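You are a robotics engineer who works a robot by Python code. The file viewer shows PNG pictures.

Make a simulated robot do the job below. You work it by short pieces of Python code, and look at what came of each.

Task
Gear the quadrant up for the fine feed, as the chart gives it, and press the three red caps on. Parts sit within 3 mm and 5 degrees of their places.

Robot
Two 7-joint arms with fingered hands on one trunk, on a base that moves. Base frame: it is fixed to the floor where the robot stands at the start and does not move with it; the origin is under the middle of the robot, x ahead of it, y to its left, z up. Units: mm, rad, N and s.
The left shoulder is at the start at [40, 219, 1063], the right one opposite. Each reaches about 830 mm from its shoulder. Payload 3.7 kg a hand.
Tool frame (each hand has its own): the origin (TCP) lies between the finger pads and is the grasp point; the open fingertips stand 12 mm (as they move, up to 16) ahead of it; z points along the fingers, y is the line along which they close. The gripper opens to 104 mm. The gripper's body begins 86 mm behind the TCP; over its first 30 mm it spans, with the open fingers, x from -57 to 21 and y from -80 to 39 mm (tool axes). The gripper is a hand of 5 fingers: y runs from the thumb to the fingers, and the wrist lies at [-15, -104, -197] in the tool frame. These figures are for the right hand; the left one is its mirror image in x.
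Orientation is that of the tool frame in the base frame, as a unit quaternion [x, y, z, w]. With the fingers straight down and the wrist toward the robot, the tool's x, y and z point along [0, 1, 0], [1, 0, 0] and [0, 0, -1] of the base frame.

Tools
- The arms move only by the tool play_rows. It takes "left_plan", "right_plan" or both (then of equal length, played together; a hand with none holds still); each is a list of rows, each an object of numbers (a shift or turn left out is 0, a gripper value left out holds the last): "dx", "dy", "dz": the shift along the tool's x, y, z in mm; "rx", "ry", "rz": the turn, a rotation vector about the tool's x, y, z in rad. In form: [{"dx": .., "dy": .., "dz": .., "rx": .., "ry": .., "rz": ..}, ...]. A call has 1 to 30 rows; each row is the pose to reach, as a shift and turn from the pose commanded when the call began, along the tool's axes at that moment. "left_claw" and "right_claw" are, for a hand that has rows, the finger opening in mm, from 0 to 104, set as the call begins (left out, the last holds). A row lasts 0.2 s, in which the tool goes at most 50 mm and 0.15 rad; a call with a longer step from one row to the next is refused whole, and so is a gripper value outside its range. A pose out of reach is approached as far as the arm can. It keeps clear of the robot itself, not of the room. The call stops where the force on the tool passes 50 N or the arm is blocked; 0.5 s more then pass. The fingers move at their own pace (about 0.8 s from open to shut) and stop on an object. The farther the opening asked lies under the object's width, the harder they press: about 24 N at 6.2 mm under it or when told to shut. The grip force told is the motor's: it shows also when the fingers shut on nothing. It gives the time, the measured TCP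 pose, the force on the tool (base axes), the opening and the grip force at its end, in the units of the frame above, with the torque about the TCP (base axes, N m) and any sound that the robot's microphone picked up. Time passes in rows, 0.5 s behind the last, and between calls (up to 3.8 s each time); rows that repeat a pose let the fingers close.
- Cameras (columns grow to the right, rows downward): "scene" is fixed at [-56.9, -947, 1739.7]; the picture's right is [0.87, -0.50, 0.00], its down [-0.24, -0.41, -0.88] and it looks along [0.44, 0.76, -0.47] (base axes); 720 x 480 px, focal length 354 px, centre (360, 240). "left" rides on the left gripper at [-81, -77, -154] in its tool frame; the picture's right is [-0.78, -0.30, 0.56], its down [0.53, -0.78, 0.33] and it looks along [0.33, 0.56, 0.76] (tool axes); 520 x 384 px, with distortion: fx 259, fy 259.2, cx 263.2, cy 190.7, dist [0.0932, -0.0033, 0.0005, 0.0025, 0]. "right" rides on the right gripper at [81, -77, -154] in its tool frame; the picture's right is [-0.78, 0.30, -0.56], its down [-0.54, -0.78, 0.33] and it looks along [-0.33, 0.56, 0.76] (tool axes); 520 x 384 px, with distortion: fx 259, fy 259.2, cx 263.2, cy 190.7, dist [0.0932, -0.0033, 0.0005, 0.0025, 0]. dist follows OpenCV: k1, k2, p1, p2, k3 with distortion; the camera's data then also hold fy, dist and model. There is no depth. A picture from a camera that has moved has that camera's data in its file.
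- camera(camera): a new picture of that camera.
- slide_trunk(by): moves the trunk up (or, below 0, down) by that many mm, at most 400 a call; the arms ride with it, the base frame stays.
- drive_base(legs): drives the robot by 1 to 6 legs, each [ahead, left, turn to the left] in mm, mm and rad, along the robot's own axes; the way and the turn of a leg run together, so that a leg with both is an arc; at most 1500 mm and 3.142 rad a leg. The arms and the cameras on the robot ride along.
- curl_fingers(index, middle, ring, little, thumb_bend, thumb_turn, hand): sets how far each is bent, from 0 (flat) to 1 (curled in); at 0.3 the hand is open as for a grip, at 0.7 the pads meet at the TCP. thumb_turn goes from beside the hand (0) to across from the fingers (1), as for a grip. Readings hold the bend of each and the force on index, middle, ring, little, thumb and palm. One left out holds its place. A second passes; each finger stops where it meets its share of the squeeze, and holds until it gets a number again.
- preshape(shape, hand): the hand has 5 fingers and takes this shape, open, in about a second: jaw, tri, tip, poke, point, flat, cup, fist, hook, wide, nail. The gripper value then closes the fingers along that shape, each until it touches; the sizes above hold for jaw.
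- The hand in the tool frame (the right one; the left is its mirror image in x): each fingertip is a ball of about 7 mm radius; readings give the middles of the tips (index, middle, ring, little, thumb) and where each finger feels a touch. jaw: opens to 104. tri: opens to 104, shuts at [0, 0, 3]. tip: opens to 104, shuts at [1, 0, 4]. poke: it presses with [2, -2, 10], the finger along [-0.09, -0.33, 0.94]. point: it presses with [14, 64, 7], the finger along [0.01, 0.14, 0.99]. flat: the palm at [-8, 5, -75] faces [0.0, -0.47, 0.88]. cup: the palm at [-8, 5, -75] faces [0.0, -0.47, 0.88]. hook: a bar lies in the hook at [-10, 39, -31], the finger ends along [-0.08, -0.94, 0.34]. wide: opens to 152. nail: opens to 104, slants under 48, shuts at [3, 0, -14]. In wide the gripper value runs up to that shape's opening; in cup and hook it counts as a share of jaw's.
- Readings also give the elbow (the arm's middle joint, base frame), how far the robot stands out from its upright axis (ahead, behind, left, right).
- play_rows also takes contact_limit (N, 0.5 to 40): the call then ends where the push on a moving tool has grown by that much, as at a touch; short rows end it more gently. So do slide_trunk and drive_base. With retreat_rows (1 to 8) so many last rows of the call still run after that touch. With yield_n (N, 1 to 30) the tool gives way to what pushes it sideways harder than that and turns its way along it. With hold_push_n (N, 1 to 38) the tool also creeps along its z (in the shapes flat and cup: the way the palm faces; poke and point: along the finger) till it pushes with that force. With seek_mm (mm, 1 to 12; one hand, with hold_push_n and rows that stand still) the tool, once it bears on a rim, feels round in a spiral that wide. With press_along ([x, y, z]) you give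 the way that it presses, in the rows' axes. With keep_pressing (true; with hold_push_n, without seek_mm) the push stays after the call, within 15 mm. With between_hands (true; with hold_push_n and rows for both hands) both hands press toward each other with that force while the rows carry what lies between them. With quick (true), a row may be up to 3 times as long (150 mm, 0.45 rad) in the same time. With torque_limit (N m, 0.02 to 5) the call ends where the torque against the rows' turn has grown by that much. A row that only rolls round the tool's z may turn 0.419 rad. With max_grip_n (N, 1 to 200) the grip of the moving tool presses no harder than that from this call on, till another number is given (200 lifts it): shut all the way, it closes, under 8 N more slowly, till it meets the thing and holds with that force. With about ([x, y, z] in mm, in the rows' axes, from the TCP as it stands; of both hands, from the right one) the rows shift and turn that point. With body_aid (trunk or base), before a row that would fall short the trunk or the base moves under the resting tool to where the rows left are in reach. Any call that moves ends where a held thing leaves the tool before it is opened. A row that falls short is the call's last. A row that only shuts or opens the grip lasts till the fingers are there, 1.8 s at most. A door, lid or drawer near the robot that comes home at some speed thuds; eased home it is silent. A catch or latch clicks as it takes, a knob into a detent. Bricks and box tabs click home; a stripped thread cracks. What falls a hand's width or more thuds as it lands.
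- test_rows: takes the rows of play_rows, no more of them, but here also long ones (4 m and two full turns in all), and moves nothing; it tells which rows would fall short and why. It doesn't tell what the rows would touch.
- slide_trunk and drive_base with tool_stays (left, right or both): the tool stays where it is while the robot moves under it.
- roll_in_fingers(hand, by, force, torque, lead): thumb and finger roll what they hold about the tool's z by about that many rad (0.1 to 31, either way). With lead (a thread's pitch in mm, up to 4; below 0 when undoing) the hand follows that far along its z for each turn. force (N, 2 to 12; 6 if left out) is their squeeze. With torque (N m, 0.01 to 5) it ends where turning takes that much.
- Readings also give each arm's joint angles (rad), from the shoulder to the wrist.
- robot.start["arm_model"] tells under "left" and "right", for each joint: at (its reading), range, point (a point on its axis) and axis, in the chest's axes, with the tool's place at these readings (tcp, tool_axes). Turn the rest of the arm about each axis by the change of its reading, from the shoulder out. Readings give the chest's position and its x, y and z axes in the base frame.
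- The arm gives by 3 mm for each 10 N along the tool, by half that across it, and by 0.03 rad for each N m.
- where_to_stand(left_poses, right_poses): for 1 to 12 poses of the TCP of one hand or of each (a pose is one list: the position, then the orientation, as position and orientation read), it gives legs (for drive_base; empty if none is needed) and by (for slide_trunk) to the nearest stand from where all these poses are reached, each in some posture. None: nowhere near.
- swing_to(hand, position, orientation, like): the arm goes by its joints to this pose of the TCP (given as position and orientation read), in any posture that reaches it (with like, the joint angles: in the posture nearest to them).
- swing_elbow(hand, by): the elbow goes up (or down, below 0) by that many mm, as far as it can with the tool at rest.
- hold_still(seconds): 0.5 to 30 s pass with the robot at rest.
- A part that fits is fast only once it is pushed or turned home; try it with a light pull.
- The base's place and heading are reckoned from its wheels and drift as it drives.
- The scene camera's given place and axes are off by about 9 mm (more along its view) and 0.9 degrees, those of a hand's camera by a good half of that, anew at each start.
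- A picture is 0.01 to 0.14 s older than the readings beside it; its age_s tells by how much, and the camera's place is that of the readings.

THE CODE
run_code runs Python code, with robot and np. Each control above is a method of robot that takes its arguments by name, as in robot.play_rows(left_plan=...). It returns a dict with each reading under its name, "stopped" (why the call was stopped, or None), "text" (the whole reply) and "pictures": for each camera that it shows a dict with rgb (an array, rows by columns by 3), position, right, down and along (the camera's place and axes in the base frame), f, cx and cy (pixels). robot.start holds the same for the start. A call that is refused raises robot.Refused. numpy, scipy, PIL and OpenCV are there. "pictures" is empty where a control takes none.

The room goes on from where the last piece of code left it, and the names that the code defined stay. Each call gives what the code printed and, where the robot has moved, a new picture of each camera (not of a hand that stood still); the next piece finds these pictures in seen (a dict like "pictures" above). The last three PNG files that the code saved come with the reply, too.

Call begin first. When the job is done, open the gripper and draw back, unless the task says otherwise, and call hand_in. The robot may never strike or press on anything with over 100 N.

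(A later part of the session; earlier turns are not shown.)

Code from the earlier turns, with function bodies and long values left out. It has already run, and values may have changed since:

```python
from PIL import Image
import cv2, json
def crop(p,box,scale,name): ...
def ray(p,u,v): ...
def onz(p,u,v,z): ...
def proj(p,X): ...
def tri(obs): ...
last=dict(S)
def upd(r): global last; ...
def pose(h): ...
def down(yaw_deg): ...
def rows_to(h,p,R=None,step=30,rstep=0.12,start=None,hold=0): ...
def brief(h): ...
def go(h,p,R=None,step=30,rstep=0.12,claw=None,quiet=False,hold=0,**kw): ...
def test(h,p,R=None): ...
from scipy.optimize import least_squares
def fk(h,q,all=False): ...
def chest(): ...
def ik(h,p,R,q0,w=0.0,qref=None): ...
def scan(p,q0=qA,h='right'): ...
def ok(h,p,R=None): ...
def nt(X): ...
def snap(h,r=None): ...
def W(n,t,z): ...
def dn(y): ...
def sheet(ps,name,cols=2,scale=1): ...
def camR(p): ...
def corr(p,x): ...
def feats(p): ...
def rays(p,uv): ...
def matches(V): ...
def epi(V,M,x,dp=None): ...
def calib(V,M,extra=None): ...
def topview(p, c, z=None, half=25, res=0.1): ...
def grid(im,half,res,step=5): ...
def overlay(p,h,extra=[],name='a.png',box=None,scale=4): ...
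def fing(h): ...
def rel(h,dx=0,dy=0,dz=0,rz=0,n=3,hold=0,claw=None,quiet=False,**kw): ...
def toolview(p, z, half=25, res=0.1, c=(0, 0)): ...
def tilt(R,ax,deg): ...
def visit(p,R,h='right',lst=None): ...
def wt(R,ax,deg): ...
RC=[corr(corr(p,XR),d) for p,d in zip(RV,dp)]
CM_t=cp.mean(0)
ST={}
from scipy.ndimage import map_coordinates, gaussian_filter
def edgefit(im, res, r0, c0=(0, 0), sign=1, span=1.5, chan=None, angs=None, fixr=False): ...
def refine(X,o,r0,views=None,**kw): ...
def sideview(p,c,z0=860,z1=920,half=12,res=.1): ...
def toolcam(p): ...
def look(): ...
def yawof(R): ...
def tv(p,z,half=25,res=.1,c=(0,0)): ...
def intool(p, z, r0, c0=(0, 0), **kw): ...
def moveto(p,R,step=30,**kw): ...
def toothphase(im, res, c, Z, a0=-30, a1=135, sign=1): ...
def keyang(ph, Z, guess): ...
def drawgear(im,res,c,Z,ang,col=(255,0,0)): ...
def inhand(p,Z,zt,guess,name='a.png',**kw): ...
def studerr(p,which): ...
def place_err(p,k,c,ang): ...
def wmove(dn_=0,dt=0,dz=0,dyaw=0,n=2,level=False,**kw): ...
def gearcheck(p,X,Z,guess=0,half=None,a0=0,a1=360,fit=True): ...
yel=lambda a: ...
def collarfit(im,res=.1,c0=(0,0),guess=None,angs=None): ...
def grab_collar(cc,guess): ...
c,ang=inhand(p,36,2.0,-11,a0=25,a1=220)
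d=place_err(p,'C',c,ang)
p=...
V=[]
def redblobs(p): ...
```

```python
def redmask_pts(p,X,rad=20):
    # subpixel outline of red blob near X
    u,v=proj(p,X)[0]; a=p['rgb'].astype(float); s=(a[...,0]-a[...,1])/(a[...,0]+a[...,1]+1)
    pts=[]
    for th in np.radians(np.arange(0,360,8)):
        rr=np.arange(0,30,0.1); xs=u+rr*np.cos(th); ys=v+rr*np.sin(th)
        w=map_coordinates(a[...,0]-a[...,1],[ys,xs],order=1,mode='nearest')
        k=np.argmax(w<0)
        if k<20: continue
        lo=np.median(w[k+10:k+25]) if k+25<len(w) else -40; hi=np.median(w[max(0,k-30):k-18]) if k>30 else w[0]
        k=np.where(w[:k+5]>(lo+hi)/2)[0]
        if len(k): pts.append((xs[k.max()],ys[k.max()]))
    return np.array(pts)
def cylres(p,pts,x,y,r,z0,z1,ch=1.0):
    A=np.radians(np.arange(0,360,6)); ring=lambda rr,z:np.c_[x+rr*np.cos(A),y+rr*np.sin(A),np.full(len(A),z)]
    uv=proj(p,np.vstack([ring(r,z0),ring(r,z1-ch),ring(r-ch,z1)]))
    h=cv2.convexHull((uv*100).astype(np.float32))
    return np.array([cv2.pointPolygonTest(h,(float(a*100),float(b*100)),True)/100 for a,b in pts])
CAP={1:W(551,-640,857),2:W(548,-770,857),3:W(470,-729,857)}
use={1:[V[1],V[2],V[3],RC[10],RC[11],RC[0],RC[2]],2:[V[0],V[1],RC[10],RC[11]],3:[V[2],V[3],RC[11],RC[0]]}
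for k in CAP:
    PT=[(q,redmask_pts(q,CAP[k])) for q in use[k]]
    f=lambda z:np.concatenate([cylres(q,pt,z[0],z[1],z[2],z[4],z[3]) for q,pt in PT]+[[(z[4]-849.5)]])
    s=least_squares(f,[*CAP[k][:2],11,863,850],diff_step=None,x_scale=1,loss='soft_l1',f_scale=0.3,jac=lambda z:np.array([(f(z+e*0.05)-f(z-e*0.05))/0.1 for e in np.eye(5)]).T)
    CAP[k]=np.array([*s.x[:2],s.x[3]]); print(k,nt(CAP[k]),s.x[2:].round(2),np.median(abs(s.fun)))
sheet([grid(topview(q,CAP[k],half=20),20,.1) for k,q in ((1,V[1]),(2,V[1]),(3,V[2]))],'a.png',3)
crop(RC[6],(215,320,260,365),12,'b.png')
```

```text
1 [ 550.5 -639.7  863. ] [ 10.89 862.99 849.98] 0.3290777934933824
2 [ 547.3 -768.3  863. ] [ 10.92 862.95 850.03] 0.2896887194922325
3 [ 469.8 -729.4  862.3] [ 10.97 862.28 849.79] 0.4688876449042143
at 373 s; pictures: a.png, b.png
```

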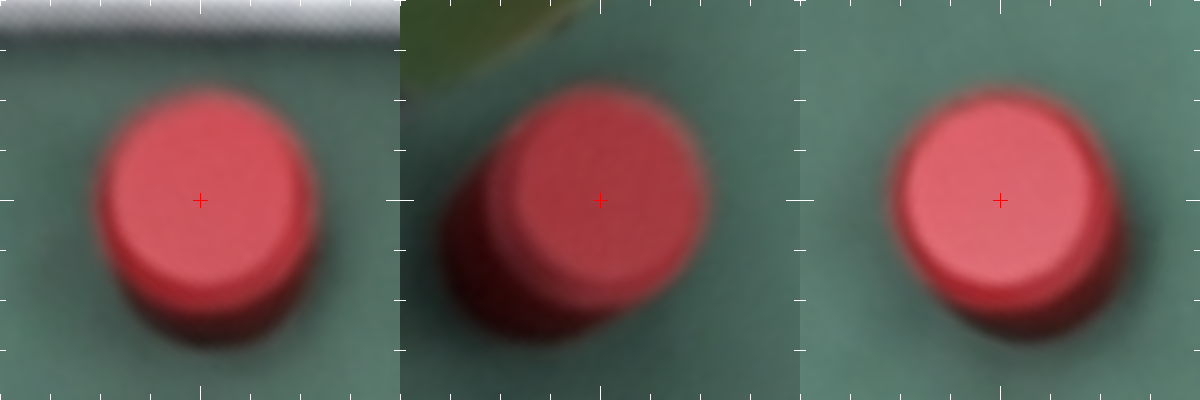

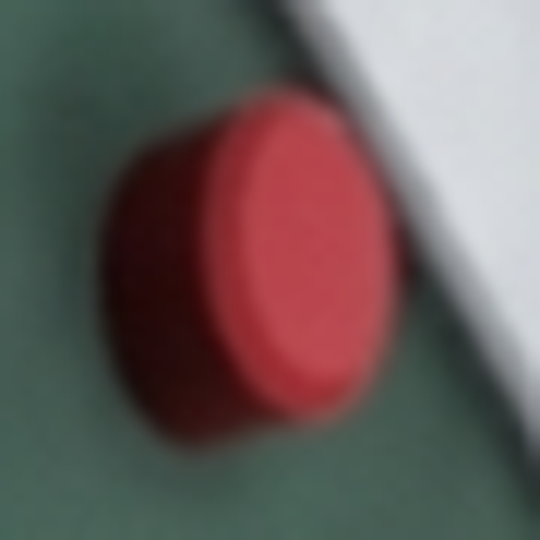

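```python
def capfit(p,zt,c0=(0,0),zb=None):
    # outline fit in tool frame, top at tool z=zt
    im=tv(p,zt,20); 
    c,r,e=edgefit(im,.1,9.4,c0=c0,span=1.6,chan=lambda a:a[...,0],fixr=True,angs=np.arange(150,300,5))
    # far side outline (top rim against background)
    c2,r2,e2=edgefit(im,.1,10.2,c0=c,span=1.6,chan=lambda a:a[...,0]-a[...,1],fixr=True,angs=np.arange(-20,100,5))
    return im,c,c2
def drawc(im,c,r,res=.1,col=(0,255,255)):
    im=im.copy(); n=im.shape[0]
    cv2.circle(im,(int((n/2-.5+c[0]/res)*8),int((n/2-.5-c[1]/res)*8)),int(r/res*8),col,1,cv2.LINE_AA,3); return im
def capmodel(p,cx,cy,zt,im,half=20,res=.1):
    q=toolcam(p); A=np.radians(np.arange(0,360,5)); im=im.copy()
    for r,z in ((9.4,zt),(11,zt+1.6),(11,zt+14)):
        X=np.c_[cx+r*np.cos(A),cy+r*np.sin(A),np.full(len(A),z)]
        Y=CM_t+(X-CM_t)*((zt-CM_t[2])/(z-CM_t[2]))
        pts=np.c_[(half-Y[:,0])/res-.5,(half-Y[:,1])/res-.5]
        for a in pts[::2]: cv2.circle(im,(int(round(a[0])),int(round(a[1]))),1,(0,255,255),-1)
    return im
for k in CAP: CAP[k][2]=864
moveto(CAP[3]+[0,0,22],dn(25),step=12)
p=look(); t,R=p['tcp']; zt=t[2]-864; print(nt(t),yawof(R),R.inv().apply(CAP[3]-t))
im,cc,c2=capfit(p,zt); print(cc,c2)
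sheet([grid(im,20,.1),capmodel(p,-cc[0],cc[1],zt,im)],'a.png',2,1.5)
```

```text
right pos [ 638.3 -586.   886.4] yaw 39.6 z [-0.007  0.003 -1.   ] F [-0.8, 0.3, -0.6] T [0.01, 0.0, -0.02] gap 37.4 grip 0.2 stopped: None
[ 470.1 -727.9  886. ] 24.94994881904343 [-1.38099467 -0.84429374 22.02863501]
[-0.95707456 -3.73161258] [ 1.20312013 -2.18208597]
at 374 s; pictures: scene, right, a.png
```

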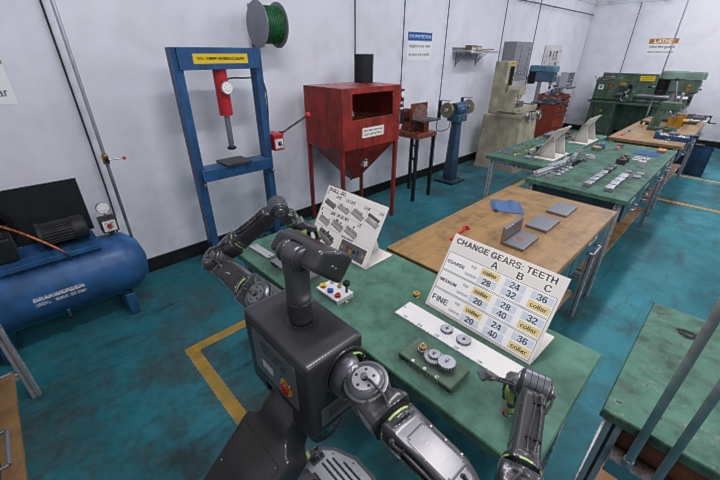

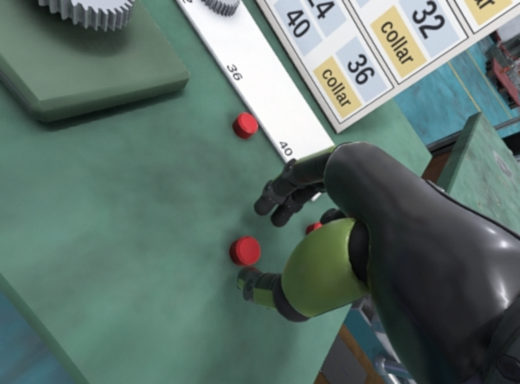

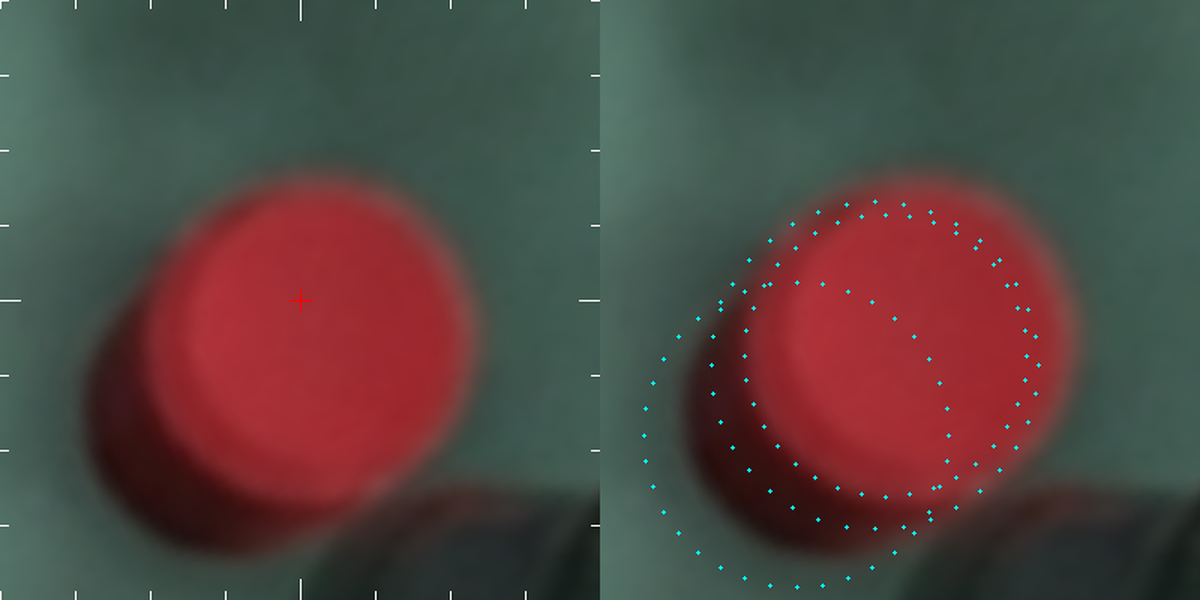

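```python
def capfit(p,zt,c0=(0,0),angs=None):
    im=tv(p,zt+1.7,20)
    c,r,e=edgefit(im,.1,11,c0=c0,span=3,chan=lambda a:a[...,0]-0.5*a[...,1],angs=angs)
    c,r,e=edgefit(im,.1,11,c0=c,span=1.2,chan=lambda a:a[...,0]-0.5*a[...,1],fixr=True,angs=angs)
    return np.array([-c[0],c[1]]),e
def grab_cap(p):
    zt=p['tcp'][0][2]-864
    c,e=capfit(p,zt); print('above',c,e); assert np.abs(c).max()<5
    rel('right',dx=c[0],dy=c[1]-1,n=1,quiet=True)
    rel('right',dz=14,n=4,quiet=True)
    rel('right',dz=14,n=14,contact_limit=2.0)
    p0=look(); t,R=p0['tcp']; z0=t[2]; print(nt(t),yawof(R))
    assert t[2]<864.5
    rel('right',dz=-1.2,n=1,quiet=True)
    p0=look(); zt=(z0+1.2+p0['tcp'][0][2])/2-864
    c,e=capfit(p0,zt); print('down',zt,c,e)
    if abs(c[0])>0.8 or abs(c[1]-1)>1.5: rel('right',dx=c[0],dy=c[1]-1,n=1,quiet=True)
    rel('right',n=3,claw=21,quiet=True)
    rel('right',n=3,claw=13)
    rel('right',dz=-15,n=4,hold=2)
    p=look(); c,e=capfit(p,zt); print('held',c,e)
    im=tv(p,zt,20); sheet([grid(im,20,.1),capmodel(p,c[0],c[1],zt,im)],'a.png',2,1.5)
    return c,zt
c,zt=grab_cap(p)
```

```text
above [-1.51695617 -2.09863699] 0.18304450047358856
right pos [ 636.8 -589.   862.6] yaw 39.4 z [-0.003  0.004 -1.   ] F [0.0, 1.0, 1.4] T [-0.03, 0.01, 0.03] gap 37.7 grip 0.1 stopped: stopped in row 13 (right hand): the force on the tool changed by as much as was asked; the commanded pose now lies on the row's line, as far along as the tool got
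 tips [[8.1, 26.2, 3.9], [-9.1, 25.6, 4.0]] [-0.1, -26.5, 2.0] ff [0.0, 0.5, 0.0, 0.0, 0.7, 0.1] touch [None, [-12.6, 25.1, 12.5], None, None, [3.5, -29.3, 11.8]]
[ 467.8 -730.7  862.7] 24.859814866875276
down -0.01268716049116847 [0.9018385  1.12257653] 0.15954165735550596
right pos [ 637.1 -588.8  863.4] yaw 39.6 z [-0.006  0.005 -1.   ] F [-0.9, 0.0, 0.1] T [0.03, 0.02, 0.02] gap 17.3 grip 14.6 stopped: None
 tips [[8.0, 15.3, 3.0], [-9.1, 14.7, 2.9]] [0.9, -12.8, 1.8] ff [6.0, 7.9, 0.0, 0.0, 13.5, 0.1] touch [[5.3, 11.9, 3.4], [-7.0, 11.2, 2.6], None, None, [-0.1, -7.8, 1.5]]
right pos [ 636.4 -589.7  878.9] yaw 39.4 z [-0.005  0.003 -1.   ] F [-0.2, -0.4, 0.0] T [0.04, 0.0, -0.01] gap 17.4 grip 17.5 stopped: None
 tips [[8.0, 15.3, 3.0], [-9.1, 14.7, 2.9]] [0.9, -12.8, 1.8] ff [6.6, 9.1, 0.0, 0.1, 14.6, 0.0] touch [[4.9, 11.5, 3.0], [-7.3, 9.9, 2.8], None, None, [0.4, -8.3, 1.8]]
held [-0.48903198  2.19179127] 0.3343216661254482
at 385 s; pictures: scene, right, a.png
```

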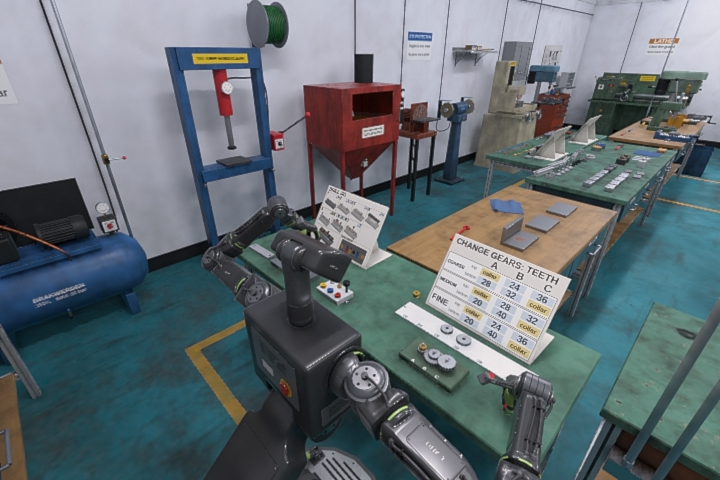

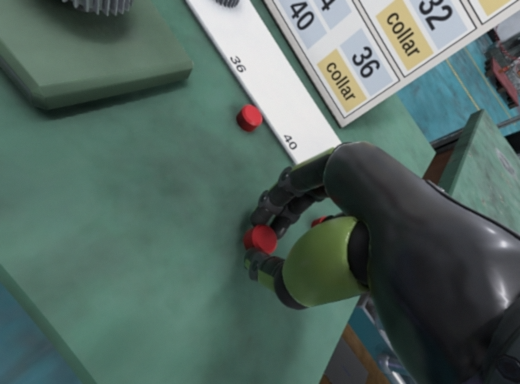

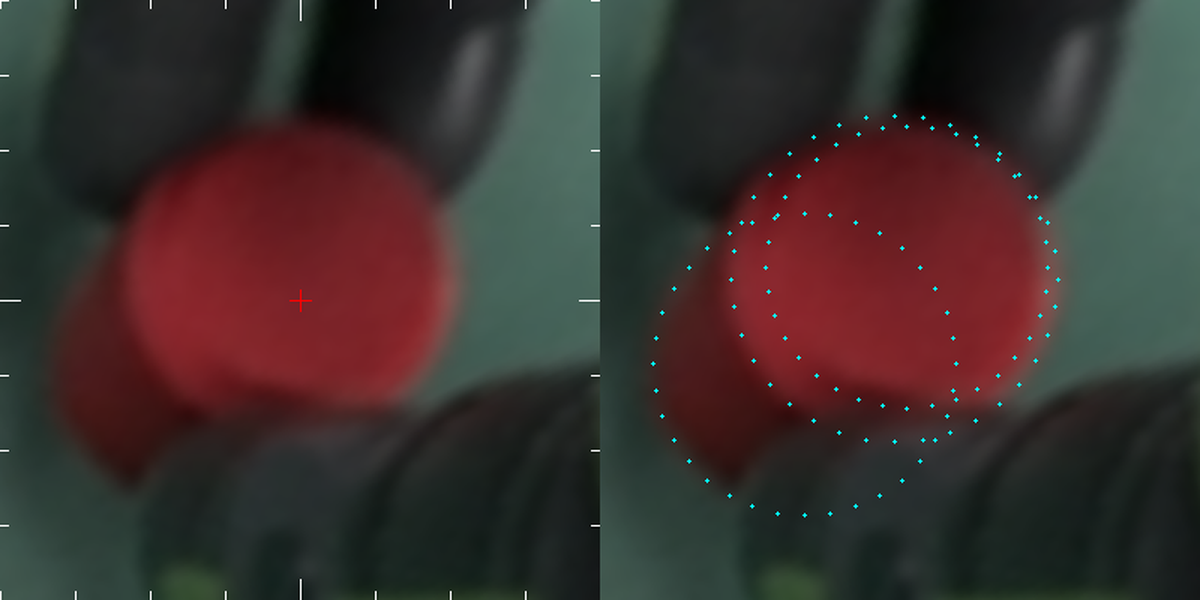

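```python
def over_pin(k,c,yaw=14,refs=()):
    wmove(0,0,960-pose('right')[0][2],n=4,quiet=True)
    R=dn(yaw); tgt=ST[k]-R.apply([c[0],c[1],0]); tgt[2]=955
    moveto(tgt,R,step=25,quiet=True)
    p=look(); d=place_err(p,k,c,-yaw)
    wmove(d[0]-0.5,d[1],935-p['tcp'][0][2],0,n=4,level=True,quiet=True)
    p=look(); d=place_err(p,k,c,-yaw); print(studerr(p,refs)); print(capfit(p,zt))
    return p,d
p,d=over_pin('A',c,refs=[('C','top')])
im=tv(p,zt,20)
sheet([drawgear(topview(p,[*ST['A'][:2],901.5],half=20),.1,(0,0),0,0),grid(topview(p,ST['C'],half=20),20,.1),capmodel(p,c[0],c[1],zt,im)],'a.png',3,1.2)
```

```text
z 954.0  need dn 1.58 dt 0.26  key now 0.37  tilt [0.25 0.07]
z 935.6  need dn 0.56 dt 0.00  key now 0.40  tilt [-0.1  -0.33]
[('C', 'top', 'dn -1.33 dt 1.36 e 0.22')]
(array([-0.72869698,  1.87545483]), np.float64(0.3853810745884889))
at 391 s; pictures: scene, right, a.png
```

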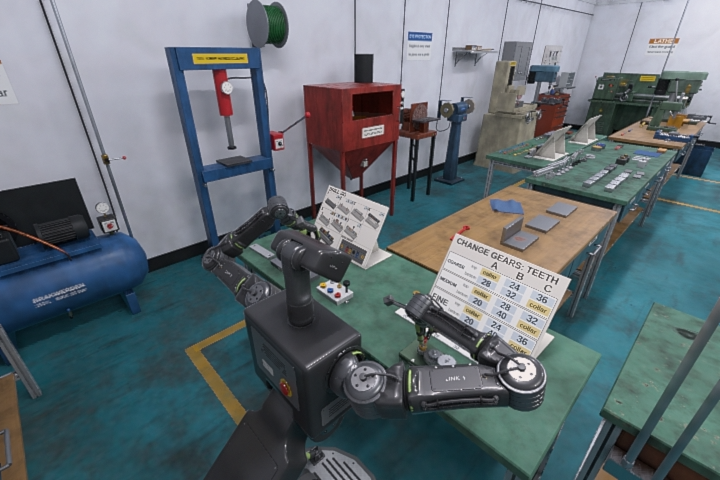

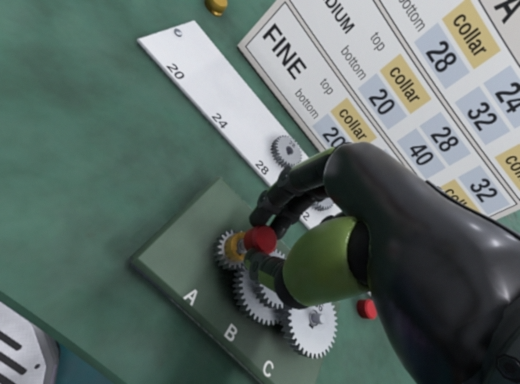

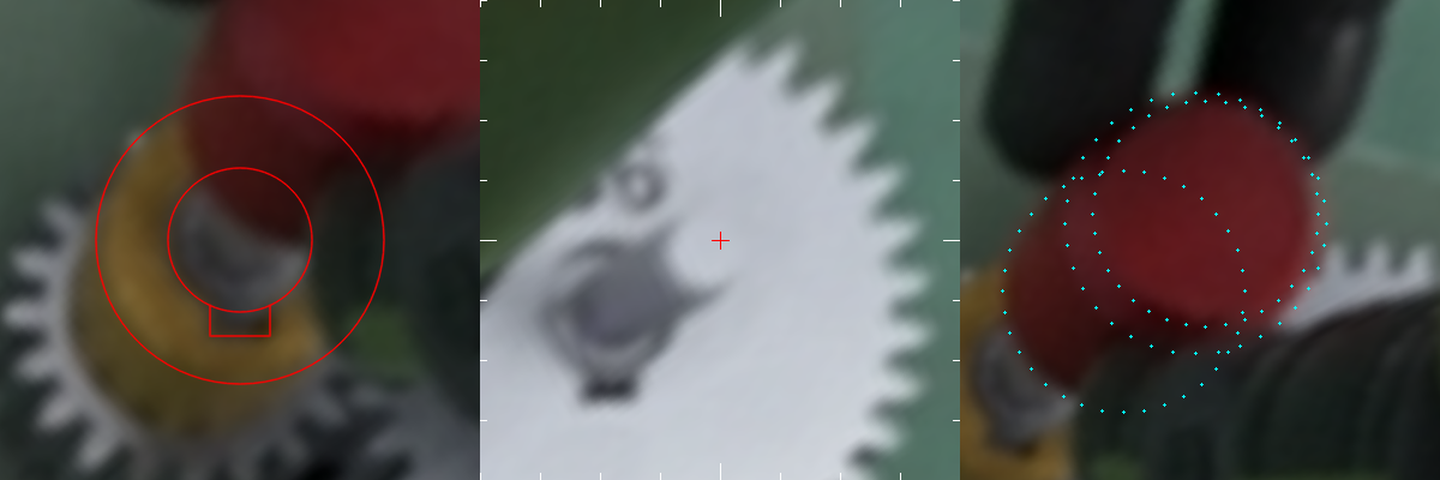

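```python
r=wmove(0.0,0.2,-20,0,n=28,contact_limit=4)
p=look(); place_err(p,'A',c,-14); print([l for l in r['text'].split('\n') if 'sound' in l or 'click' in l])
im=tv(p,zt,20); sheet([im,capmodel(p,c[0],c[1],zt,im)],'a.png',2,1.5)
```

```text
right pos [ 559.3 -311.8  917.4] yaw 28.9 z [ 0.002 -0.004 -1.   ] F [0.9, -0.1, 2.7] T [0.02, -0.03, -0.03] gap 17.0 grip 16.4 stopped: None
 tips [[9.3, 15.7, 3.2], [-9.1, 15.7, 3.0]] [0.7, -13.5, 2.2] ff [5.9, 9.2, 0.0, 0.0, 13.4, 0.0] touch [[6.5, 11.1, 3.5], [-7.2, 10.5, 3.9], None, None, [0.3, -7.8, 1.6]]
z 916.9  need dn 0.65 dt 0.21  key now 0.35  tilt [ 0.12 -0.28]
[]
at 397 s; pictures: scene, right, a.png
```

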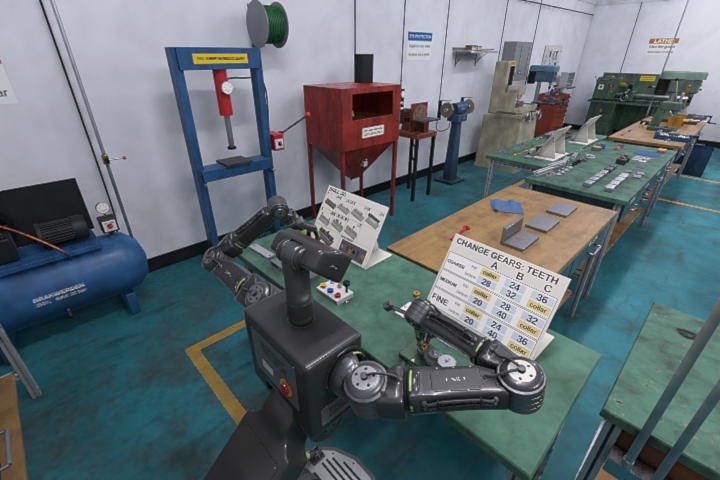

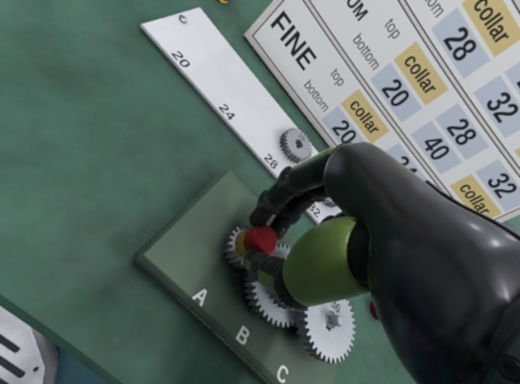

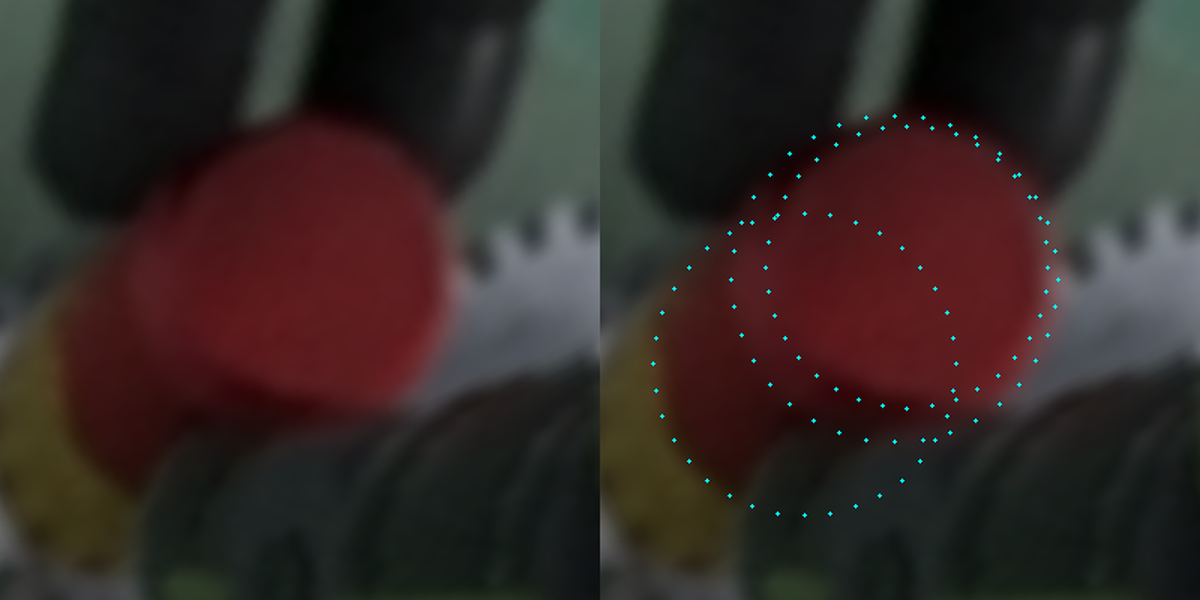

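```python
def snd(r): return [l for l in r['text'].split('\n') if any(w in l for w in('sound','click','heard','thud','crack'))]
for i in range(5):
    r=rel('right',dz=1.0,n=2,hold=3,quiet=True)
    p=look(); print('z %.1f'%p['tcp'][0][2],last.get('right_mean force'),capfit(p,zt)[0].round(2),last['right_finger forces'],snd(r),last['stopped'])
    if last['right_mean force'][2]>10: break
```

```text
z 916.6 [1.12, -0.67, 4.51] [-0.87  2.25] [5.8, 9.6, 0.0, 0.0, 13.8, 0.1] [] None
z 916.6 [0.66, -0.63, 5.33] [-0.8   2.21] [5.8, 9.5, 0.0, 0.0, 14.0, 0.0] [] None
z 916.1 [0.63, -0.61, 7.59] [-0.85  2.17] [8.8, 13.1, 0.0, 0.0, 16.7, 0.1] [] None
z 915.9 [1.01, -1.09, 9.12] [-1.01  2.2 ] [8.4, 13.4, 0.0, 0.0, 16.9, 0.0] ['heard: snap'] None
z 916.2 [-0.25, -1.19, 10.69] [-1.84  2.78] [7.7, 11.9, 0.0, 0.1, 17.4, 0.1] [] None
at 403 s; pictures: scene
```

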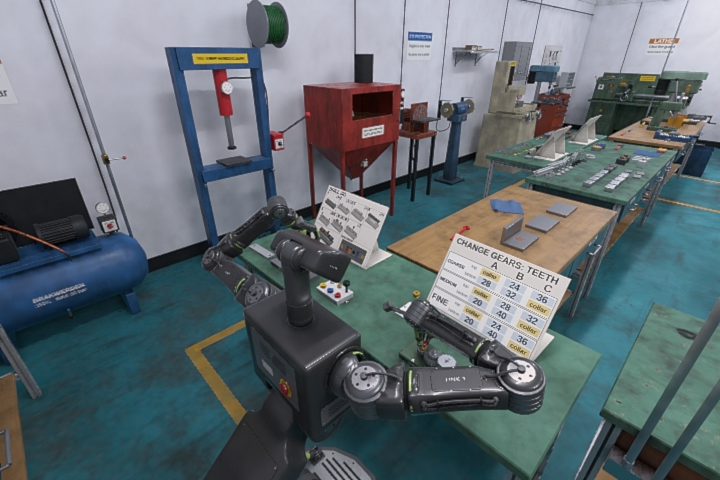

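```python
def ease_and_try():
    for i in range(10):
        f=last['right_mean force'][2]
        r=rel('right',dz=-(1.2 if f>3 else 0.6),n=2,hold=3,quiet=True)
        p=look(); print('z %.1f'%p['tcp'][0][2],last.get('right_mean force'),snd(r))
        if last['right_mean force'][2]<-1.2: break
    rel('right',dz=0.6,n=1,quiet=True)
    rel('right',n=3,claw=38,quiet=True)
    wmove(0,0,40,n=5,quiet=True)
ease_and_try()
moveto(W(505,-520,965),dn(20),quiet=True); p=look()
Image.fromarray(topview(p,[*ST['A'][:2],916],half=40)).save('a.png')
```

```text
z 916.5 [0.36, -1.43, 8.49] []
z 916.6 [0.64, -1.39, 5.92] []
z 916.5 [0.94, -0.95, 4.69] []
z 916.3 [1.11, -0.5, 2.61] []
z 916.1 [0.96, -0.33, 2.75] []
z 916.1 [1.14, -0.4, 2.64] []
z 916.4 [1.54, 0.09, 0.02] []
z 916.5 [1.16, -0.72, -0.35] []
z 916.9 [1.27, -0.11, -0.91] []
z 917.1 [1.48, -0.39, -2.97] []
at 421 s; pictures: scene, right, a.png
```

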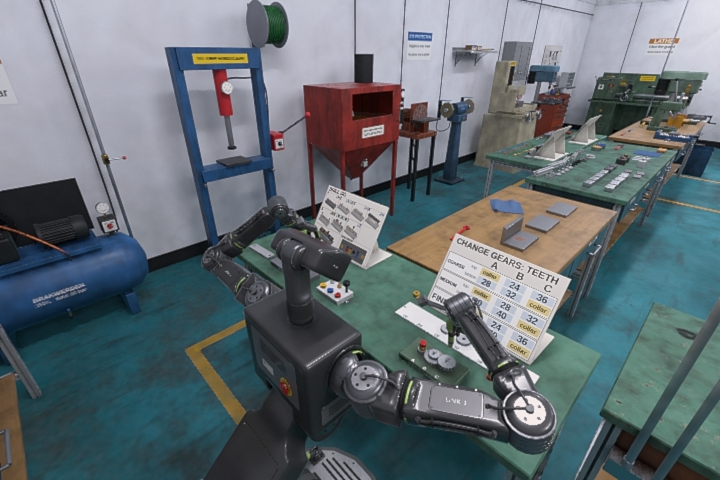

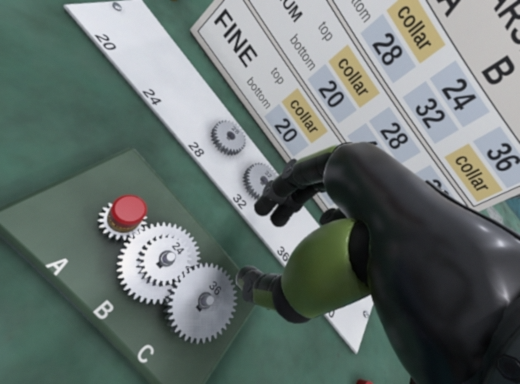

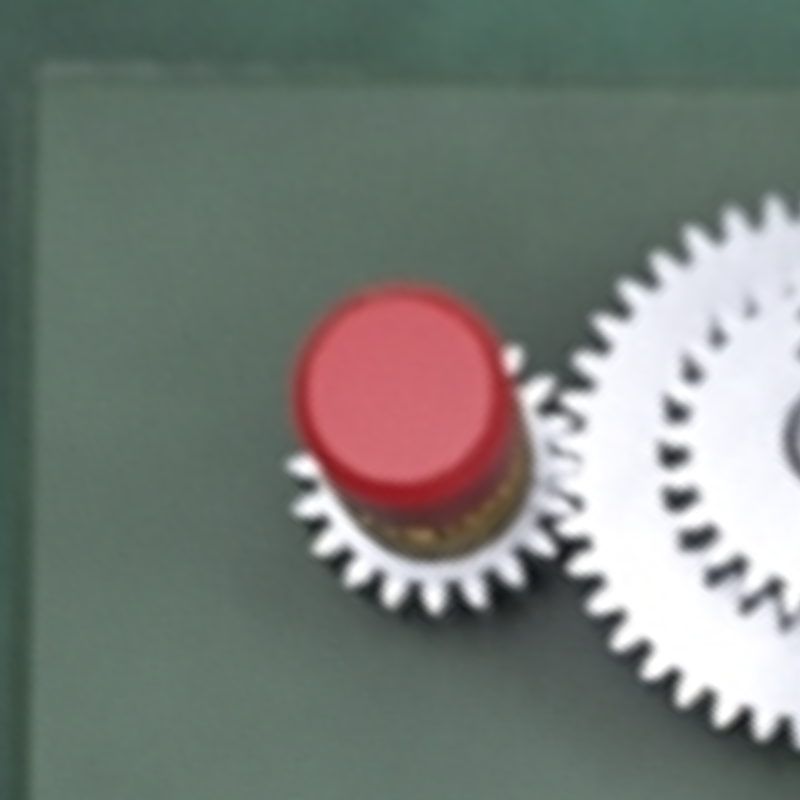

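```python
moveto(CAP[2]+[0,0,90],dn(20),quiet=True)
moveto(CAP[2]+[0,0,22],dn(20),step=12)
p=look()
c,zt=grab_cap(p)
```

```text
right pos [ 725.  -605.3  887.5] yaw 34.7 z [ 0.004 -0.002 -1.   ] F [0.3, -0.2, 0.6] T [-0.02, 0.01, -0.01] gap 38.7 grip 0.2 stopped: None
above [-0.04321482 -2.03229518] 0.19180083245564994
right pos [ 720.5 -605.8  862.1] yaw 34.7 z [ 0.003 -0.004 -1.   ] F [0.6, 0.1, 0.3] T [0.01, 0.03, -0.01] gap 38.7 grip 0.1 stopped: stopped in row 14 (right hand): the force on the tool changed by as much as was asked; the commanded pose now lies on the row's line, as far along as the tool got
 tips [[8.1, 26.3, 4.2], [-9.1, 26.5, 4.6]] [-0.3, -26.8, 2.9] ff [0.1, 0.0, 0.1, 0.0, 0.0, 0.1] touch None
[ 545.3 -768.3  862. ] 20.08108663488128
down -1.3028314807324932 [-0.25189819  1.65690845] 0.10175742411797017
right pos [ 721.6 -607.4  862.9] yaw 34.7 z [ 0.004 -0.002 -1.   ] F [0.1, -0.1, 0.7] T [-0.03, -0.02, -0.05] gap 15.4 grip 10.3 stopped: None
 tips [[8.8, 14.7, 4.1], [-9.6, 14.9, 3.8]] [0.8, -14.3, 1.5] ff [6.1, 6.2, 0.0, 0.0, 11.8, 0.1] touch [[5.5, 11.0, 4.2], [-6.3, 11.2, 3.1], None, None, [0.4, -8.6, 2.0]]
right pos [ 722.4 -607.7  879.1] yaw 34.7 z [ 0.004 -0.002 -1.   ] F [-0.1, 0.0, 0.0] T [0.03, 0.03, -0.02] gap 16.5 grip 13.6 stopped: None
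 tips [[8.8, 14.3, 4.1], [-9.2, 15.3, 3.5]] [0.8, -14.3, 1.5] ff [6.5, 5.9, 0.1, 0.0, 11.9, 0.0] touch [[6.0, 11.2, 3.9], [-6.6, 9.4, 3.0], None, None, [0.8, -8.6, 2.3]]
held [-0.2759702   1.22796716] 0.2658227141256644
at 435 s; pictures: scene, right, a.png
```

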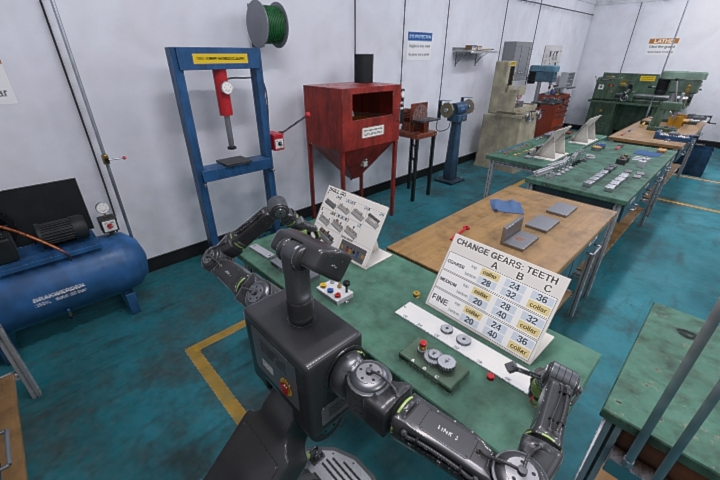

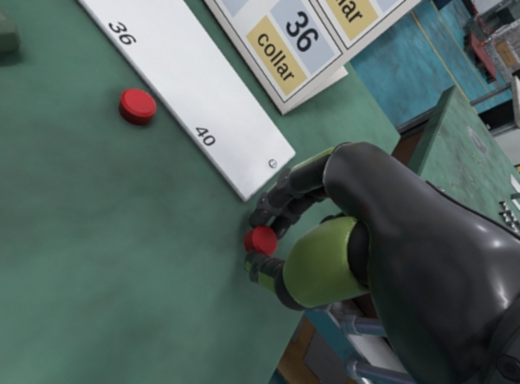

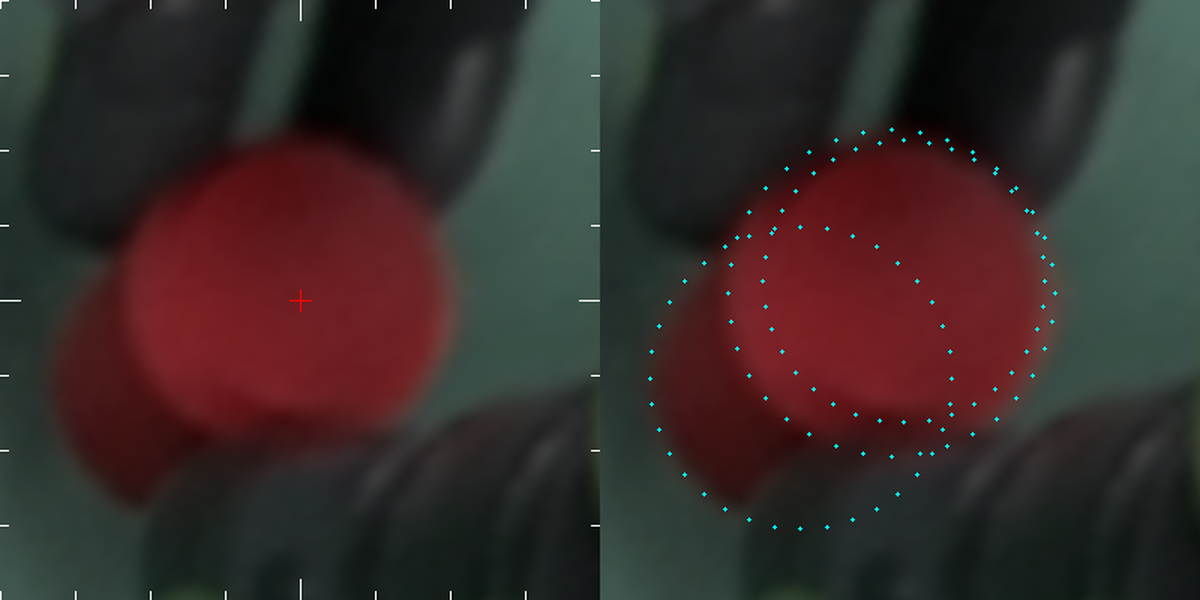

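```python
c=np.array([-0.5,1.4])
p,d=over_pin('B',c,yaw=12)
im=tv(p,zt,20)
capA=np.array([*ST['A'][:2],916.5])
sheet([drawgear(topview(p,[*ST['B'][:2],901.5],half=20),.1,(0,0),24,-0.4),drawc(topview(p,capA,half=20),(0,0),9.4),capmodel(p,c[0],c[1],zt,im)],'a.png',3,1.2)
```

```text
z 954.2  need dn 0.30 dt -1.85  key now 0.24  tilt [-0.22  0.39]
z 935.5  need dn 0.20 dt 1.34  key now 0.17  tilt [ 0.03 -0.16]
[]
(array([-0.44236706,  0.188226  ]), np.float64(0.45586236430022087))
at 441 s; pictures: scene, right, a.png
```

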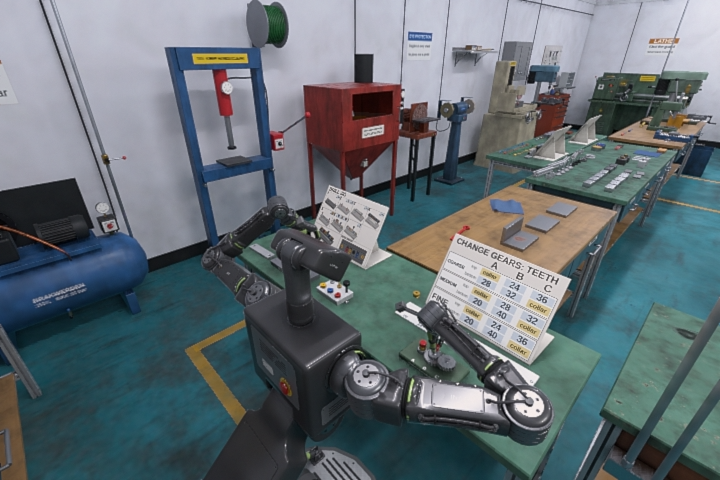

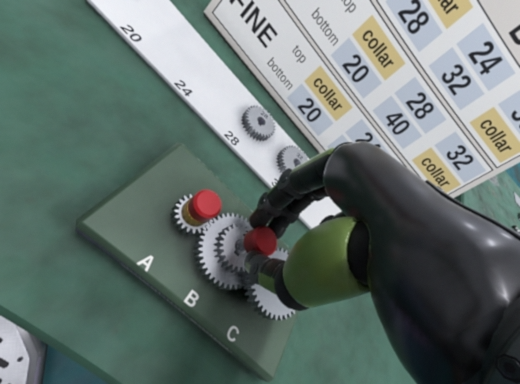

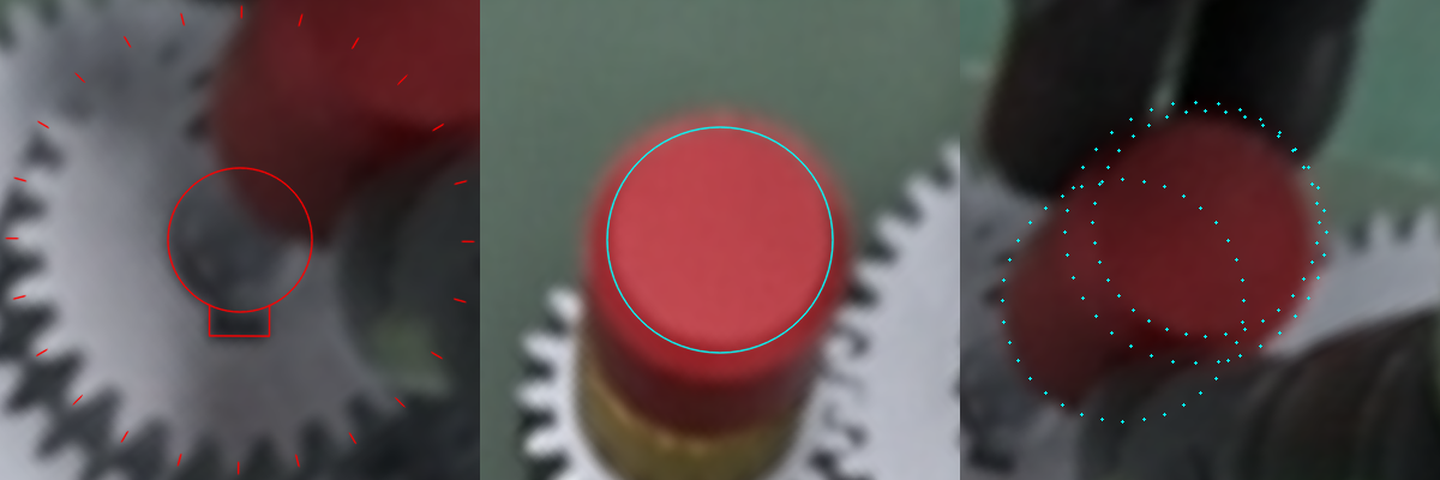

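```python
wmove(0.7,1.2,-3,0,n=2,quiet=True)
p=look(); c,e=capfit(p,zt); print(c,e); d=place_err(p,'B',c,-12)
im=tv(p,zt,20)
sheet([drawgear(topview(p,[*ST['B'][:2],901.5],half=20),.1,(0,0),24,-0.4),drawc(topview(p,capA,half=20),(0,0),9.4),capmodel(p,c[0],c[1],zt,im)],'a.png',3,1.2)
```

```text
[-0.11307383  0.16815158] 0.32028878025345175
z 933.1  need dn 0.63 dt 0.52  key now 0.20  tilt [ 0.09 -0.13]
at 442 s; pictures: scene, a.png
```

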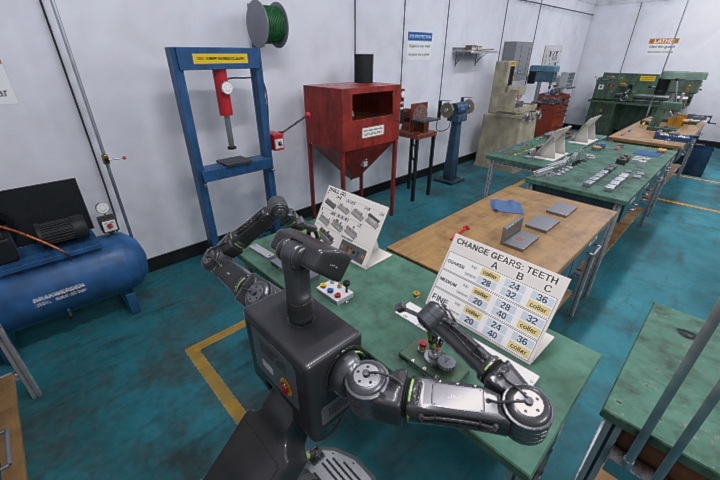

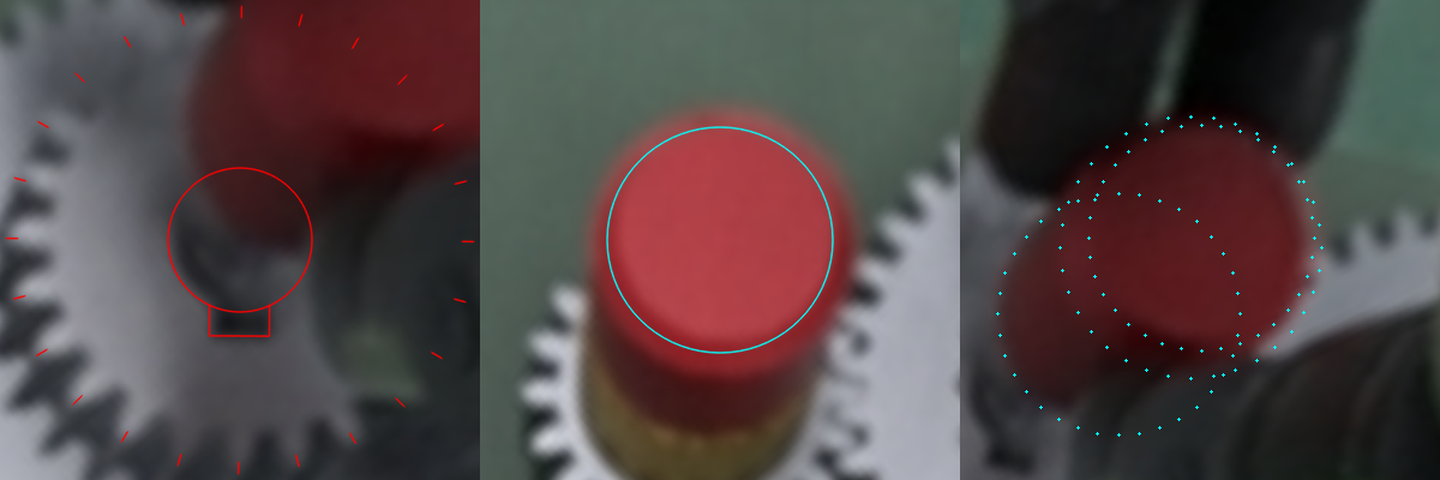

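```python
def seat_cap(k,dn_,dt):
    z=look()['tcp'][0][2]
    r=wmove(dn_,dt,914-z,0,n=28,contact_limit=4); print(snd(r))
    p=look(); place_err(p,k,c,-12)
    if p['tcp'][0][2]>920: print('stuck high'); return False
    got=bool(snd(r))
    for i in range(9):
        if got: break
        r=rel('right',dz=1.0,n=2,hold=3,quiet=True)
        p=look(); print('z %.1f'%p['tcp'][0][2],last.get('right_mean force'),capfit(p,zt)[0].round(2),last['right_finger forces'],snd(r),last['stopped'])
        got=bool(snd(r))
        if last['right_mean force'][2]>13: break
    fing('right')
    im=tv(p,zt,20); sheet([im,capmodel(p,c[0],c[1],zt,im)],'a.png',2,1.5)
    return got
print(seat_cap('B',0.3,0.1))
```

```text
right pos [ 572.3 -354.6  916.7] yaw 26.7 z [ 0.003  0.001 -1.   ] F [-1.8, 1.9, 2.2] T [-0.05, -0.03, 0.0] gap 16.1 grip 14.5 stopped: stopped in row 28 (right hand): the force on the tool changed by as much as was asked; the commanded pose now lies on the row's line, as far along as the tool got
 tips [[7.7, 14.7, 4.0], [-8.8, 14.3, 3.0]] [0.0, -14.7, 3.1] ff [7.2, 6.6, 0.0, 0.0, 13.0, 0.0] touch [[5.4, 9.9, 4.7], [-7.1, 9.2, 3.8], None, None, [-0.5, -10.3, 3.8]]
[]
z 916.1  need dn 0.91 dt -0.29  key now 0.13  tilt [0.18 0.  ]
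z 915.9 [-1.85, 0.09, 3.26] [-0.58  0.79] [6.6, 5.8, 0.1, 0.1, 11.8, 0.0] [] None
z 915.2 [-1.19, 0.96, 5.2] [-0.93  0.91] [7.1, 7.0, 0.0, 0.1, 12.8, 0.1] [] None
z 915.1 [-1.78, 1.1, 4.81] [-1.15  1.14] [7.4, 7.2, 0.0, 0.0, 14.1, 0.1] [] None
z 914.8 [-2.19, 0.03, 6.91] [-1.3   1.26] [7.0, 7.4, 0.0, 0.0, 15.0, 0.1] [] None
z 914.6 [-1.37, -0.12, 9.57] [-1.15  1.23] [7.5, 7.8, 0.0, 0.0, 16.7, 0.0] [] None
z 914.8 [-3.12, -0.09, 9.51] [-1.17  1.01] [7.4, 7.1, 0.1, 0.0, 17.9, 0.1] [] None
z 914.8 [-2.47, -1.21, 11.69] [-1.19  1.18] [7.3, 7.4, 0.0, 0.0, 19.6, 0.1] [] None
z 914.8 [-2.65, -1.91, 16.5] [-1.3   1.31] [7.8, 7.7, 0.0, 0.0, 23.0, 0.0] [] None
 tips [[9.3, 12.7, 2.2], [-9.9, 14.4, 3.5]] [0.3, -14.7, 1.9] ff [7.8, 7.7, 0.0, 0.0, 23.0, 0.0] touch None
False
at 458 s; pictures: scene, right, a.png
```

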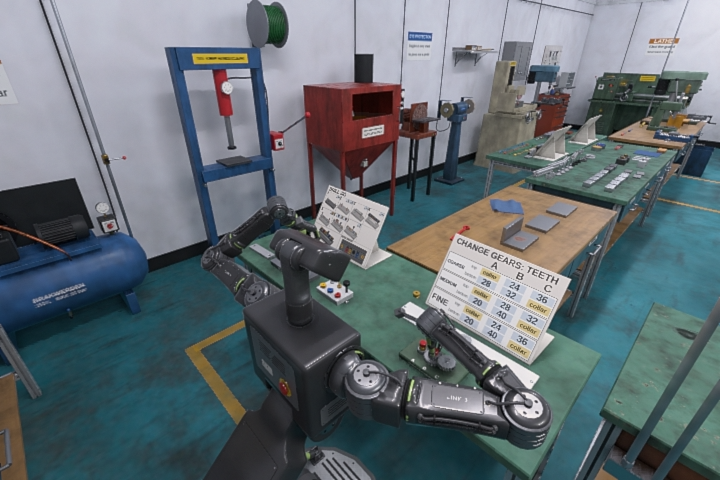

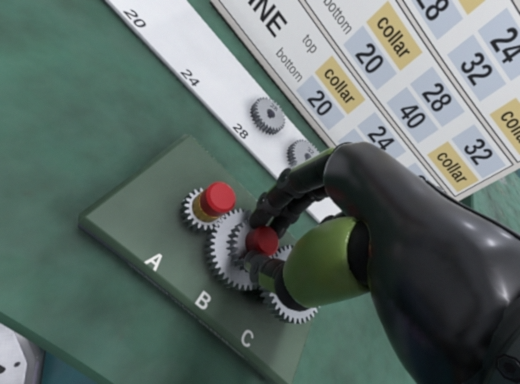

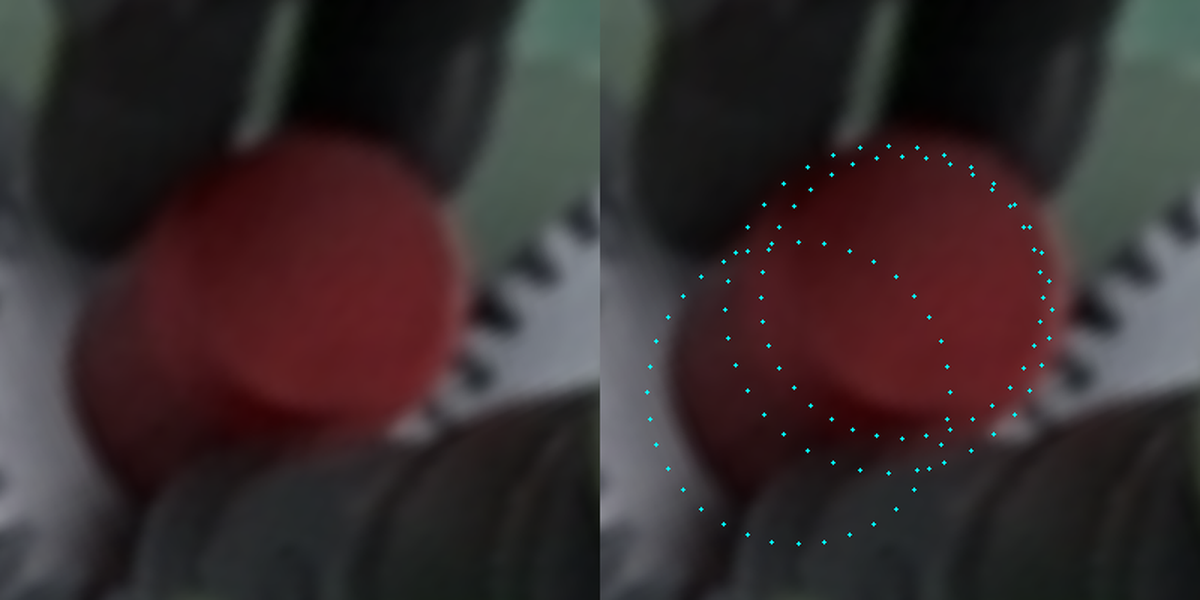

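```python
for i in range(8):
    r=rel('right',dz=-1.5,n=2,hold=3,quiet=True); print(last['right_mean force'],last['right_position'],snd(r))
    if last['right_mean force'][2]<2.5: break
rel('right',n=3,claw=36)
wmove(0,0,45,n=5,quiet=True)
moveto(CAP[1]+[0,0,95],dn(60),quiet=True,claw=36)
moveto(CAP[1]+[0,0,22],dn(88),step=12)
p=look(); zt=p['tcp'][0][2]-864; print(capfit(p,zt))
Image.fromarray(grid(tv(p,zt+8,40),40,.1)).save('a.png')
```

```text
[-1.63, -0.13, 11.44] [571.6, -354.4, 915.0] []
[-1.59, -0.12, 9.46] [572.0, -354.6, 915.3] []
[-2.42, -0.36, 5.71] [571.8, -354.4, 915.3] []
[-1.82, 0.52, 3.35] [571.7, -354.6, 915.4] []
[-1.82, 1.19, 0.65] [572.4, -354.7, 915.7] []
right pos [ 573.4 -354.1  916.2] yaw 26.8 z [ 0.002 -0.001 -1.   ] F [0.1, 0.7, -0.1] T [-0.02, 0.0, -0.02] gap 37.2 grip 0.1 stopped: None
 tips [[7.7, 24.6, 3.1], [-9.1, 25.3, 3.8]] [-1.0, -25.8, 2.9] ff [0.1, 0.0, 0.1, 0.0, 0.1, 0.0] touch None
right pos [ 693.9 -479.9  886.1] yaw 102.5 z [-0.004 -0.004 -1.   ] F [-0.1, 0.1, -0.3] T [-0.01, 0.02, -0.01] gap 37.2 grip 0.1 stopped: None
(array([ 0.84698384, -1.38195897]), np.float64(0.14316891724352576))
at 472 s; pictures: scene, right, a.png
```

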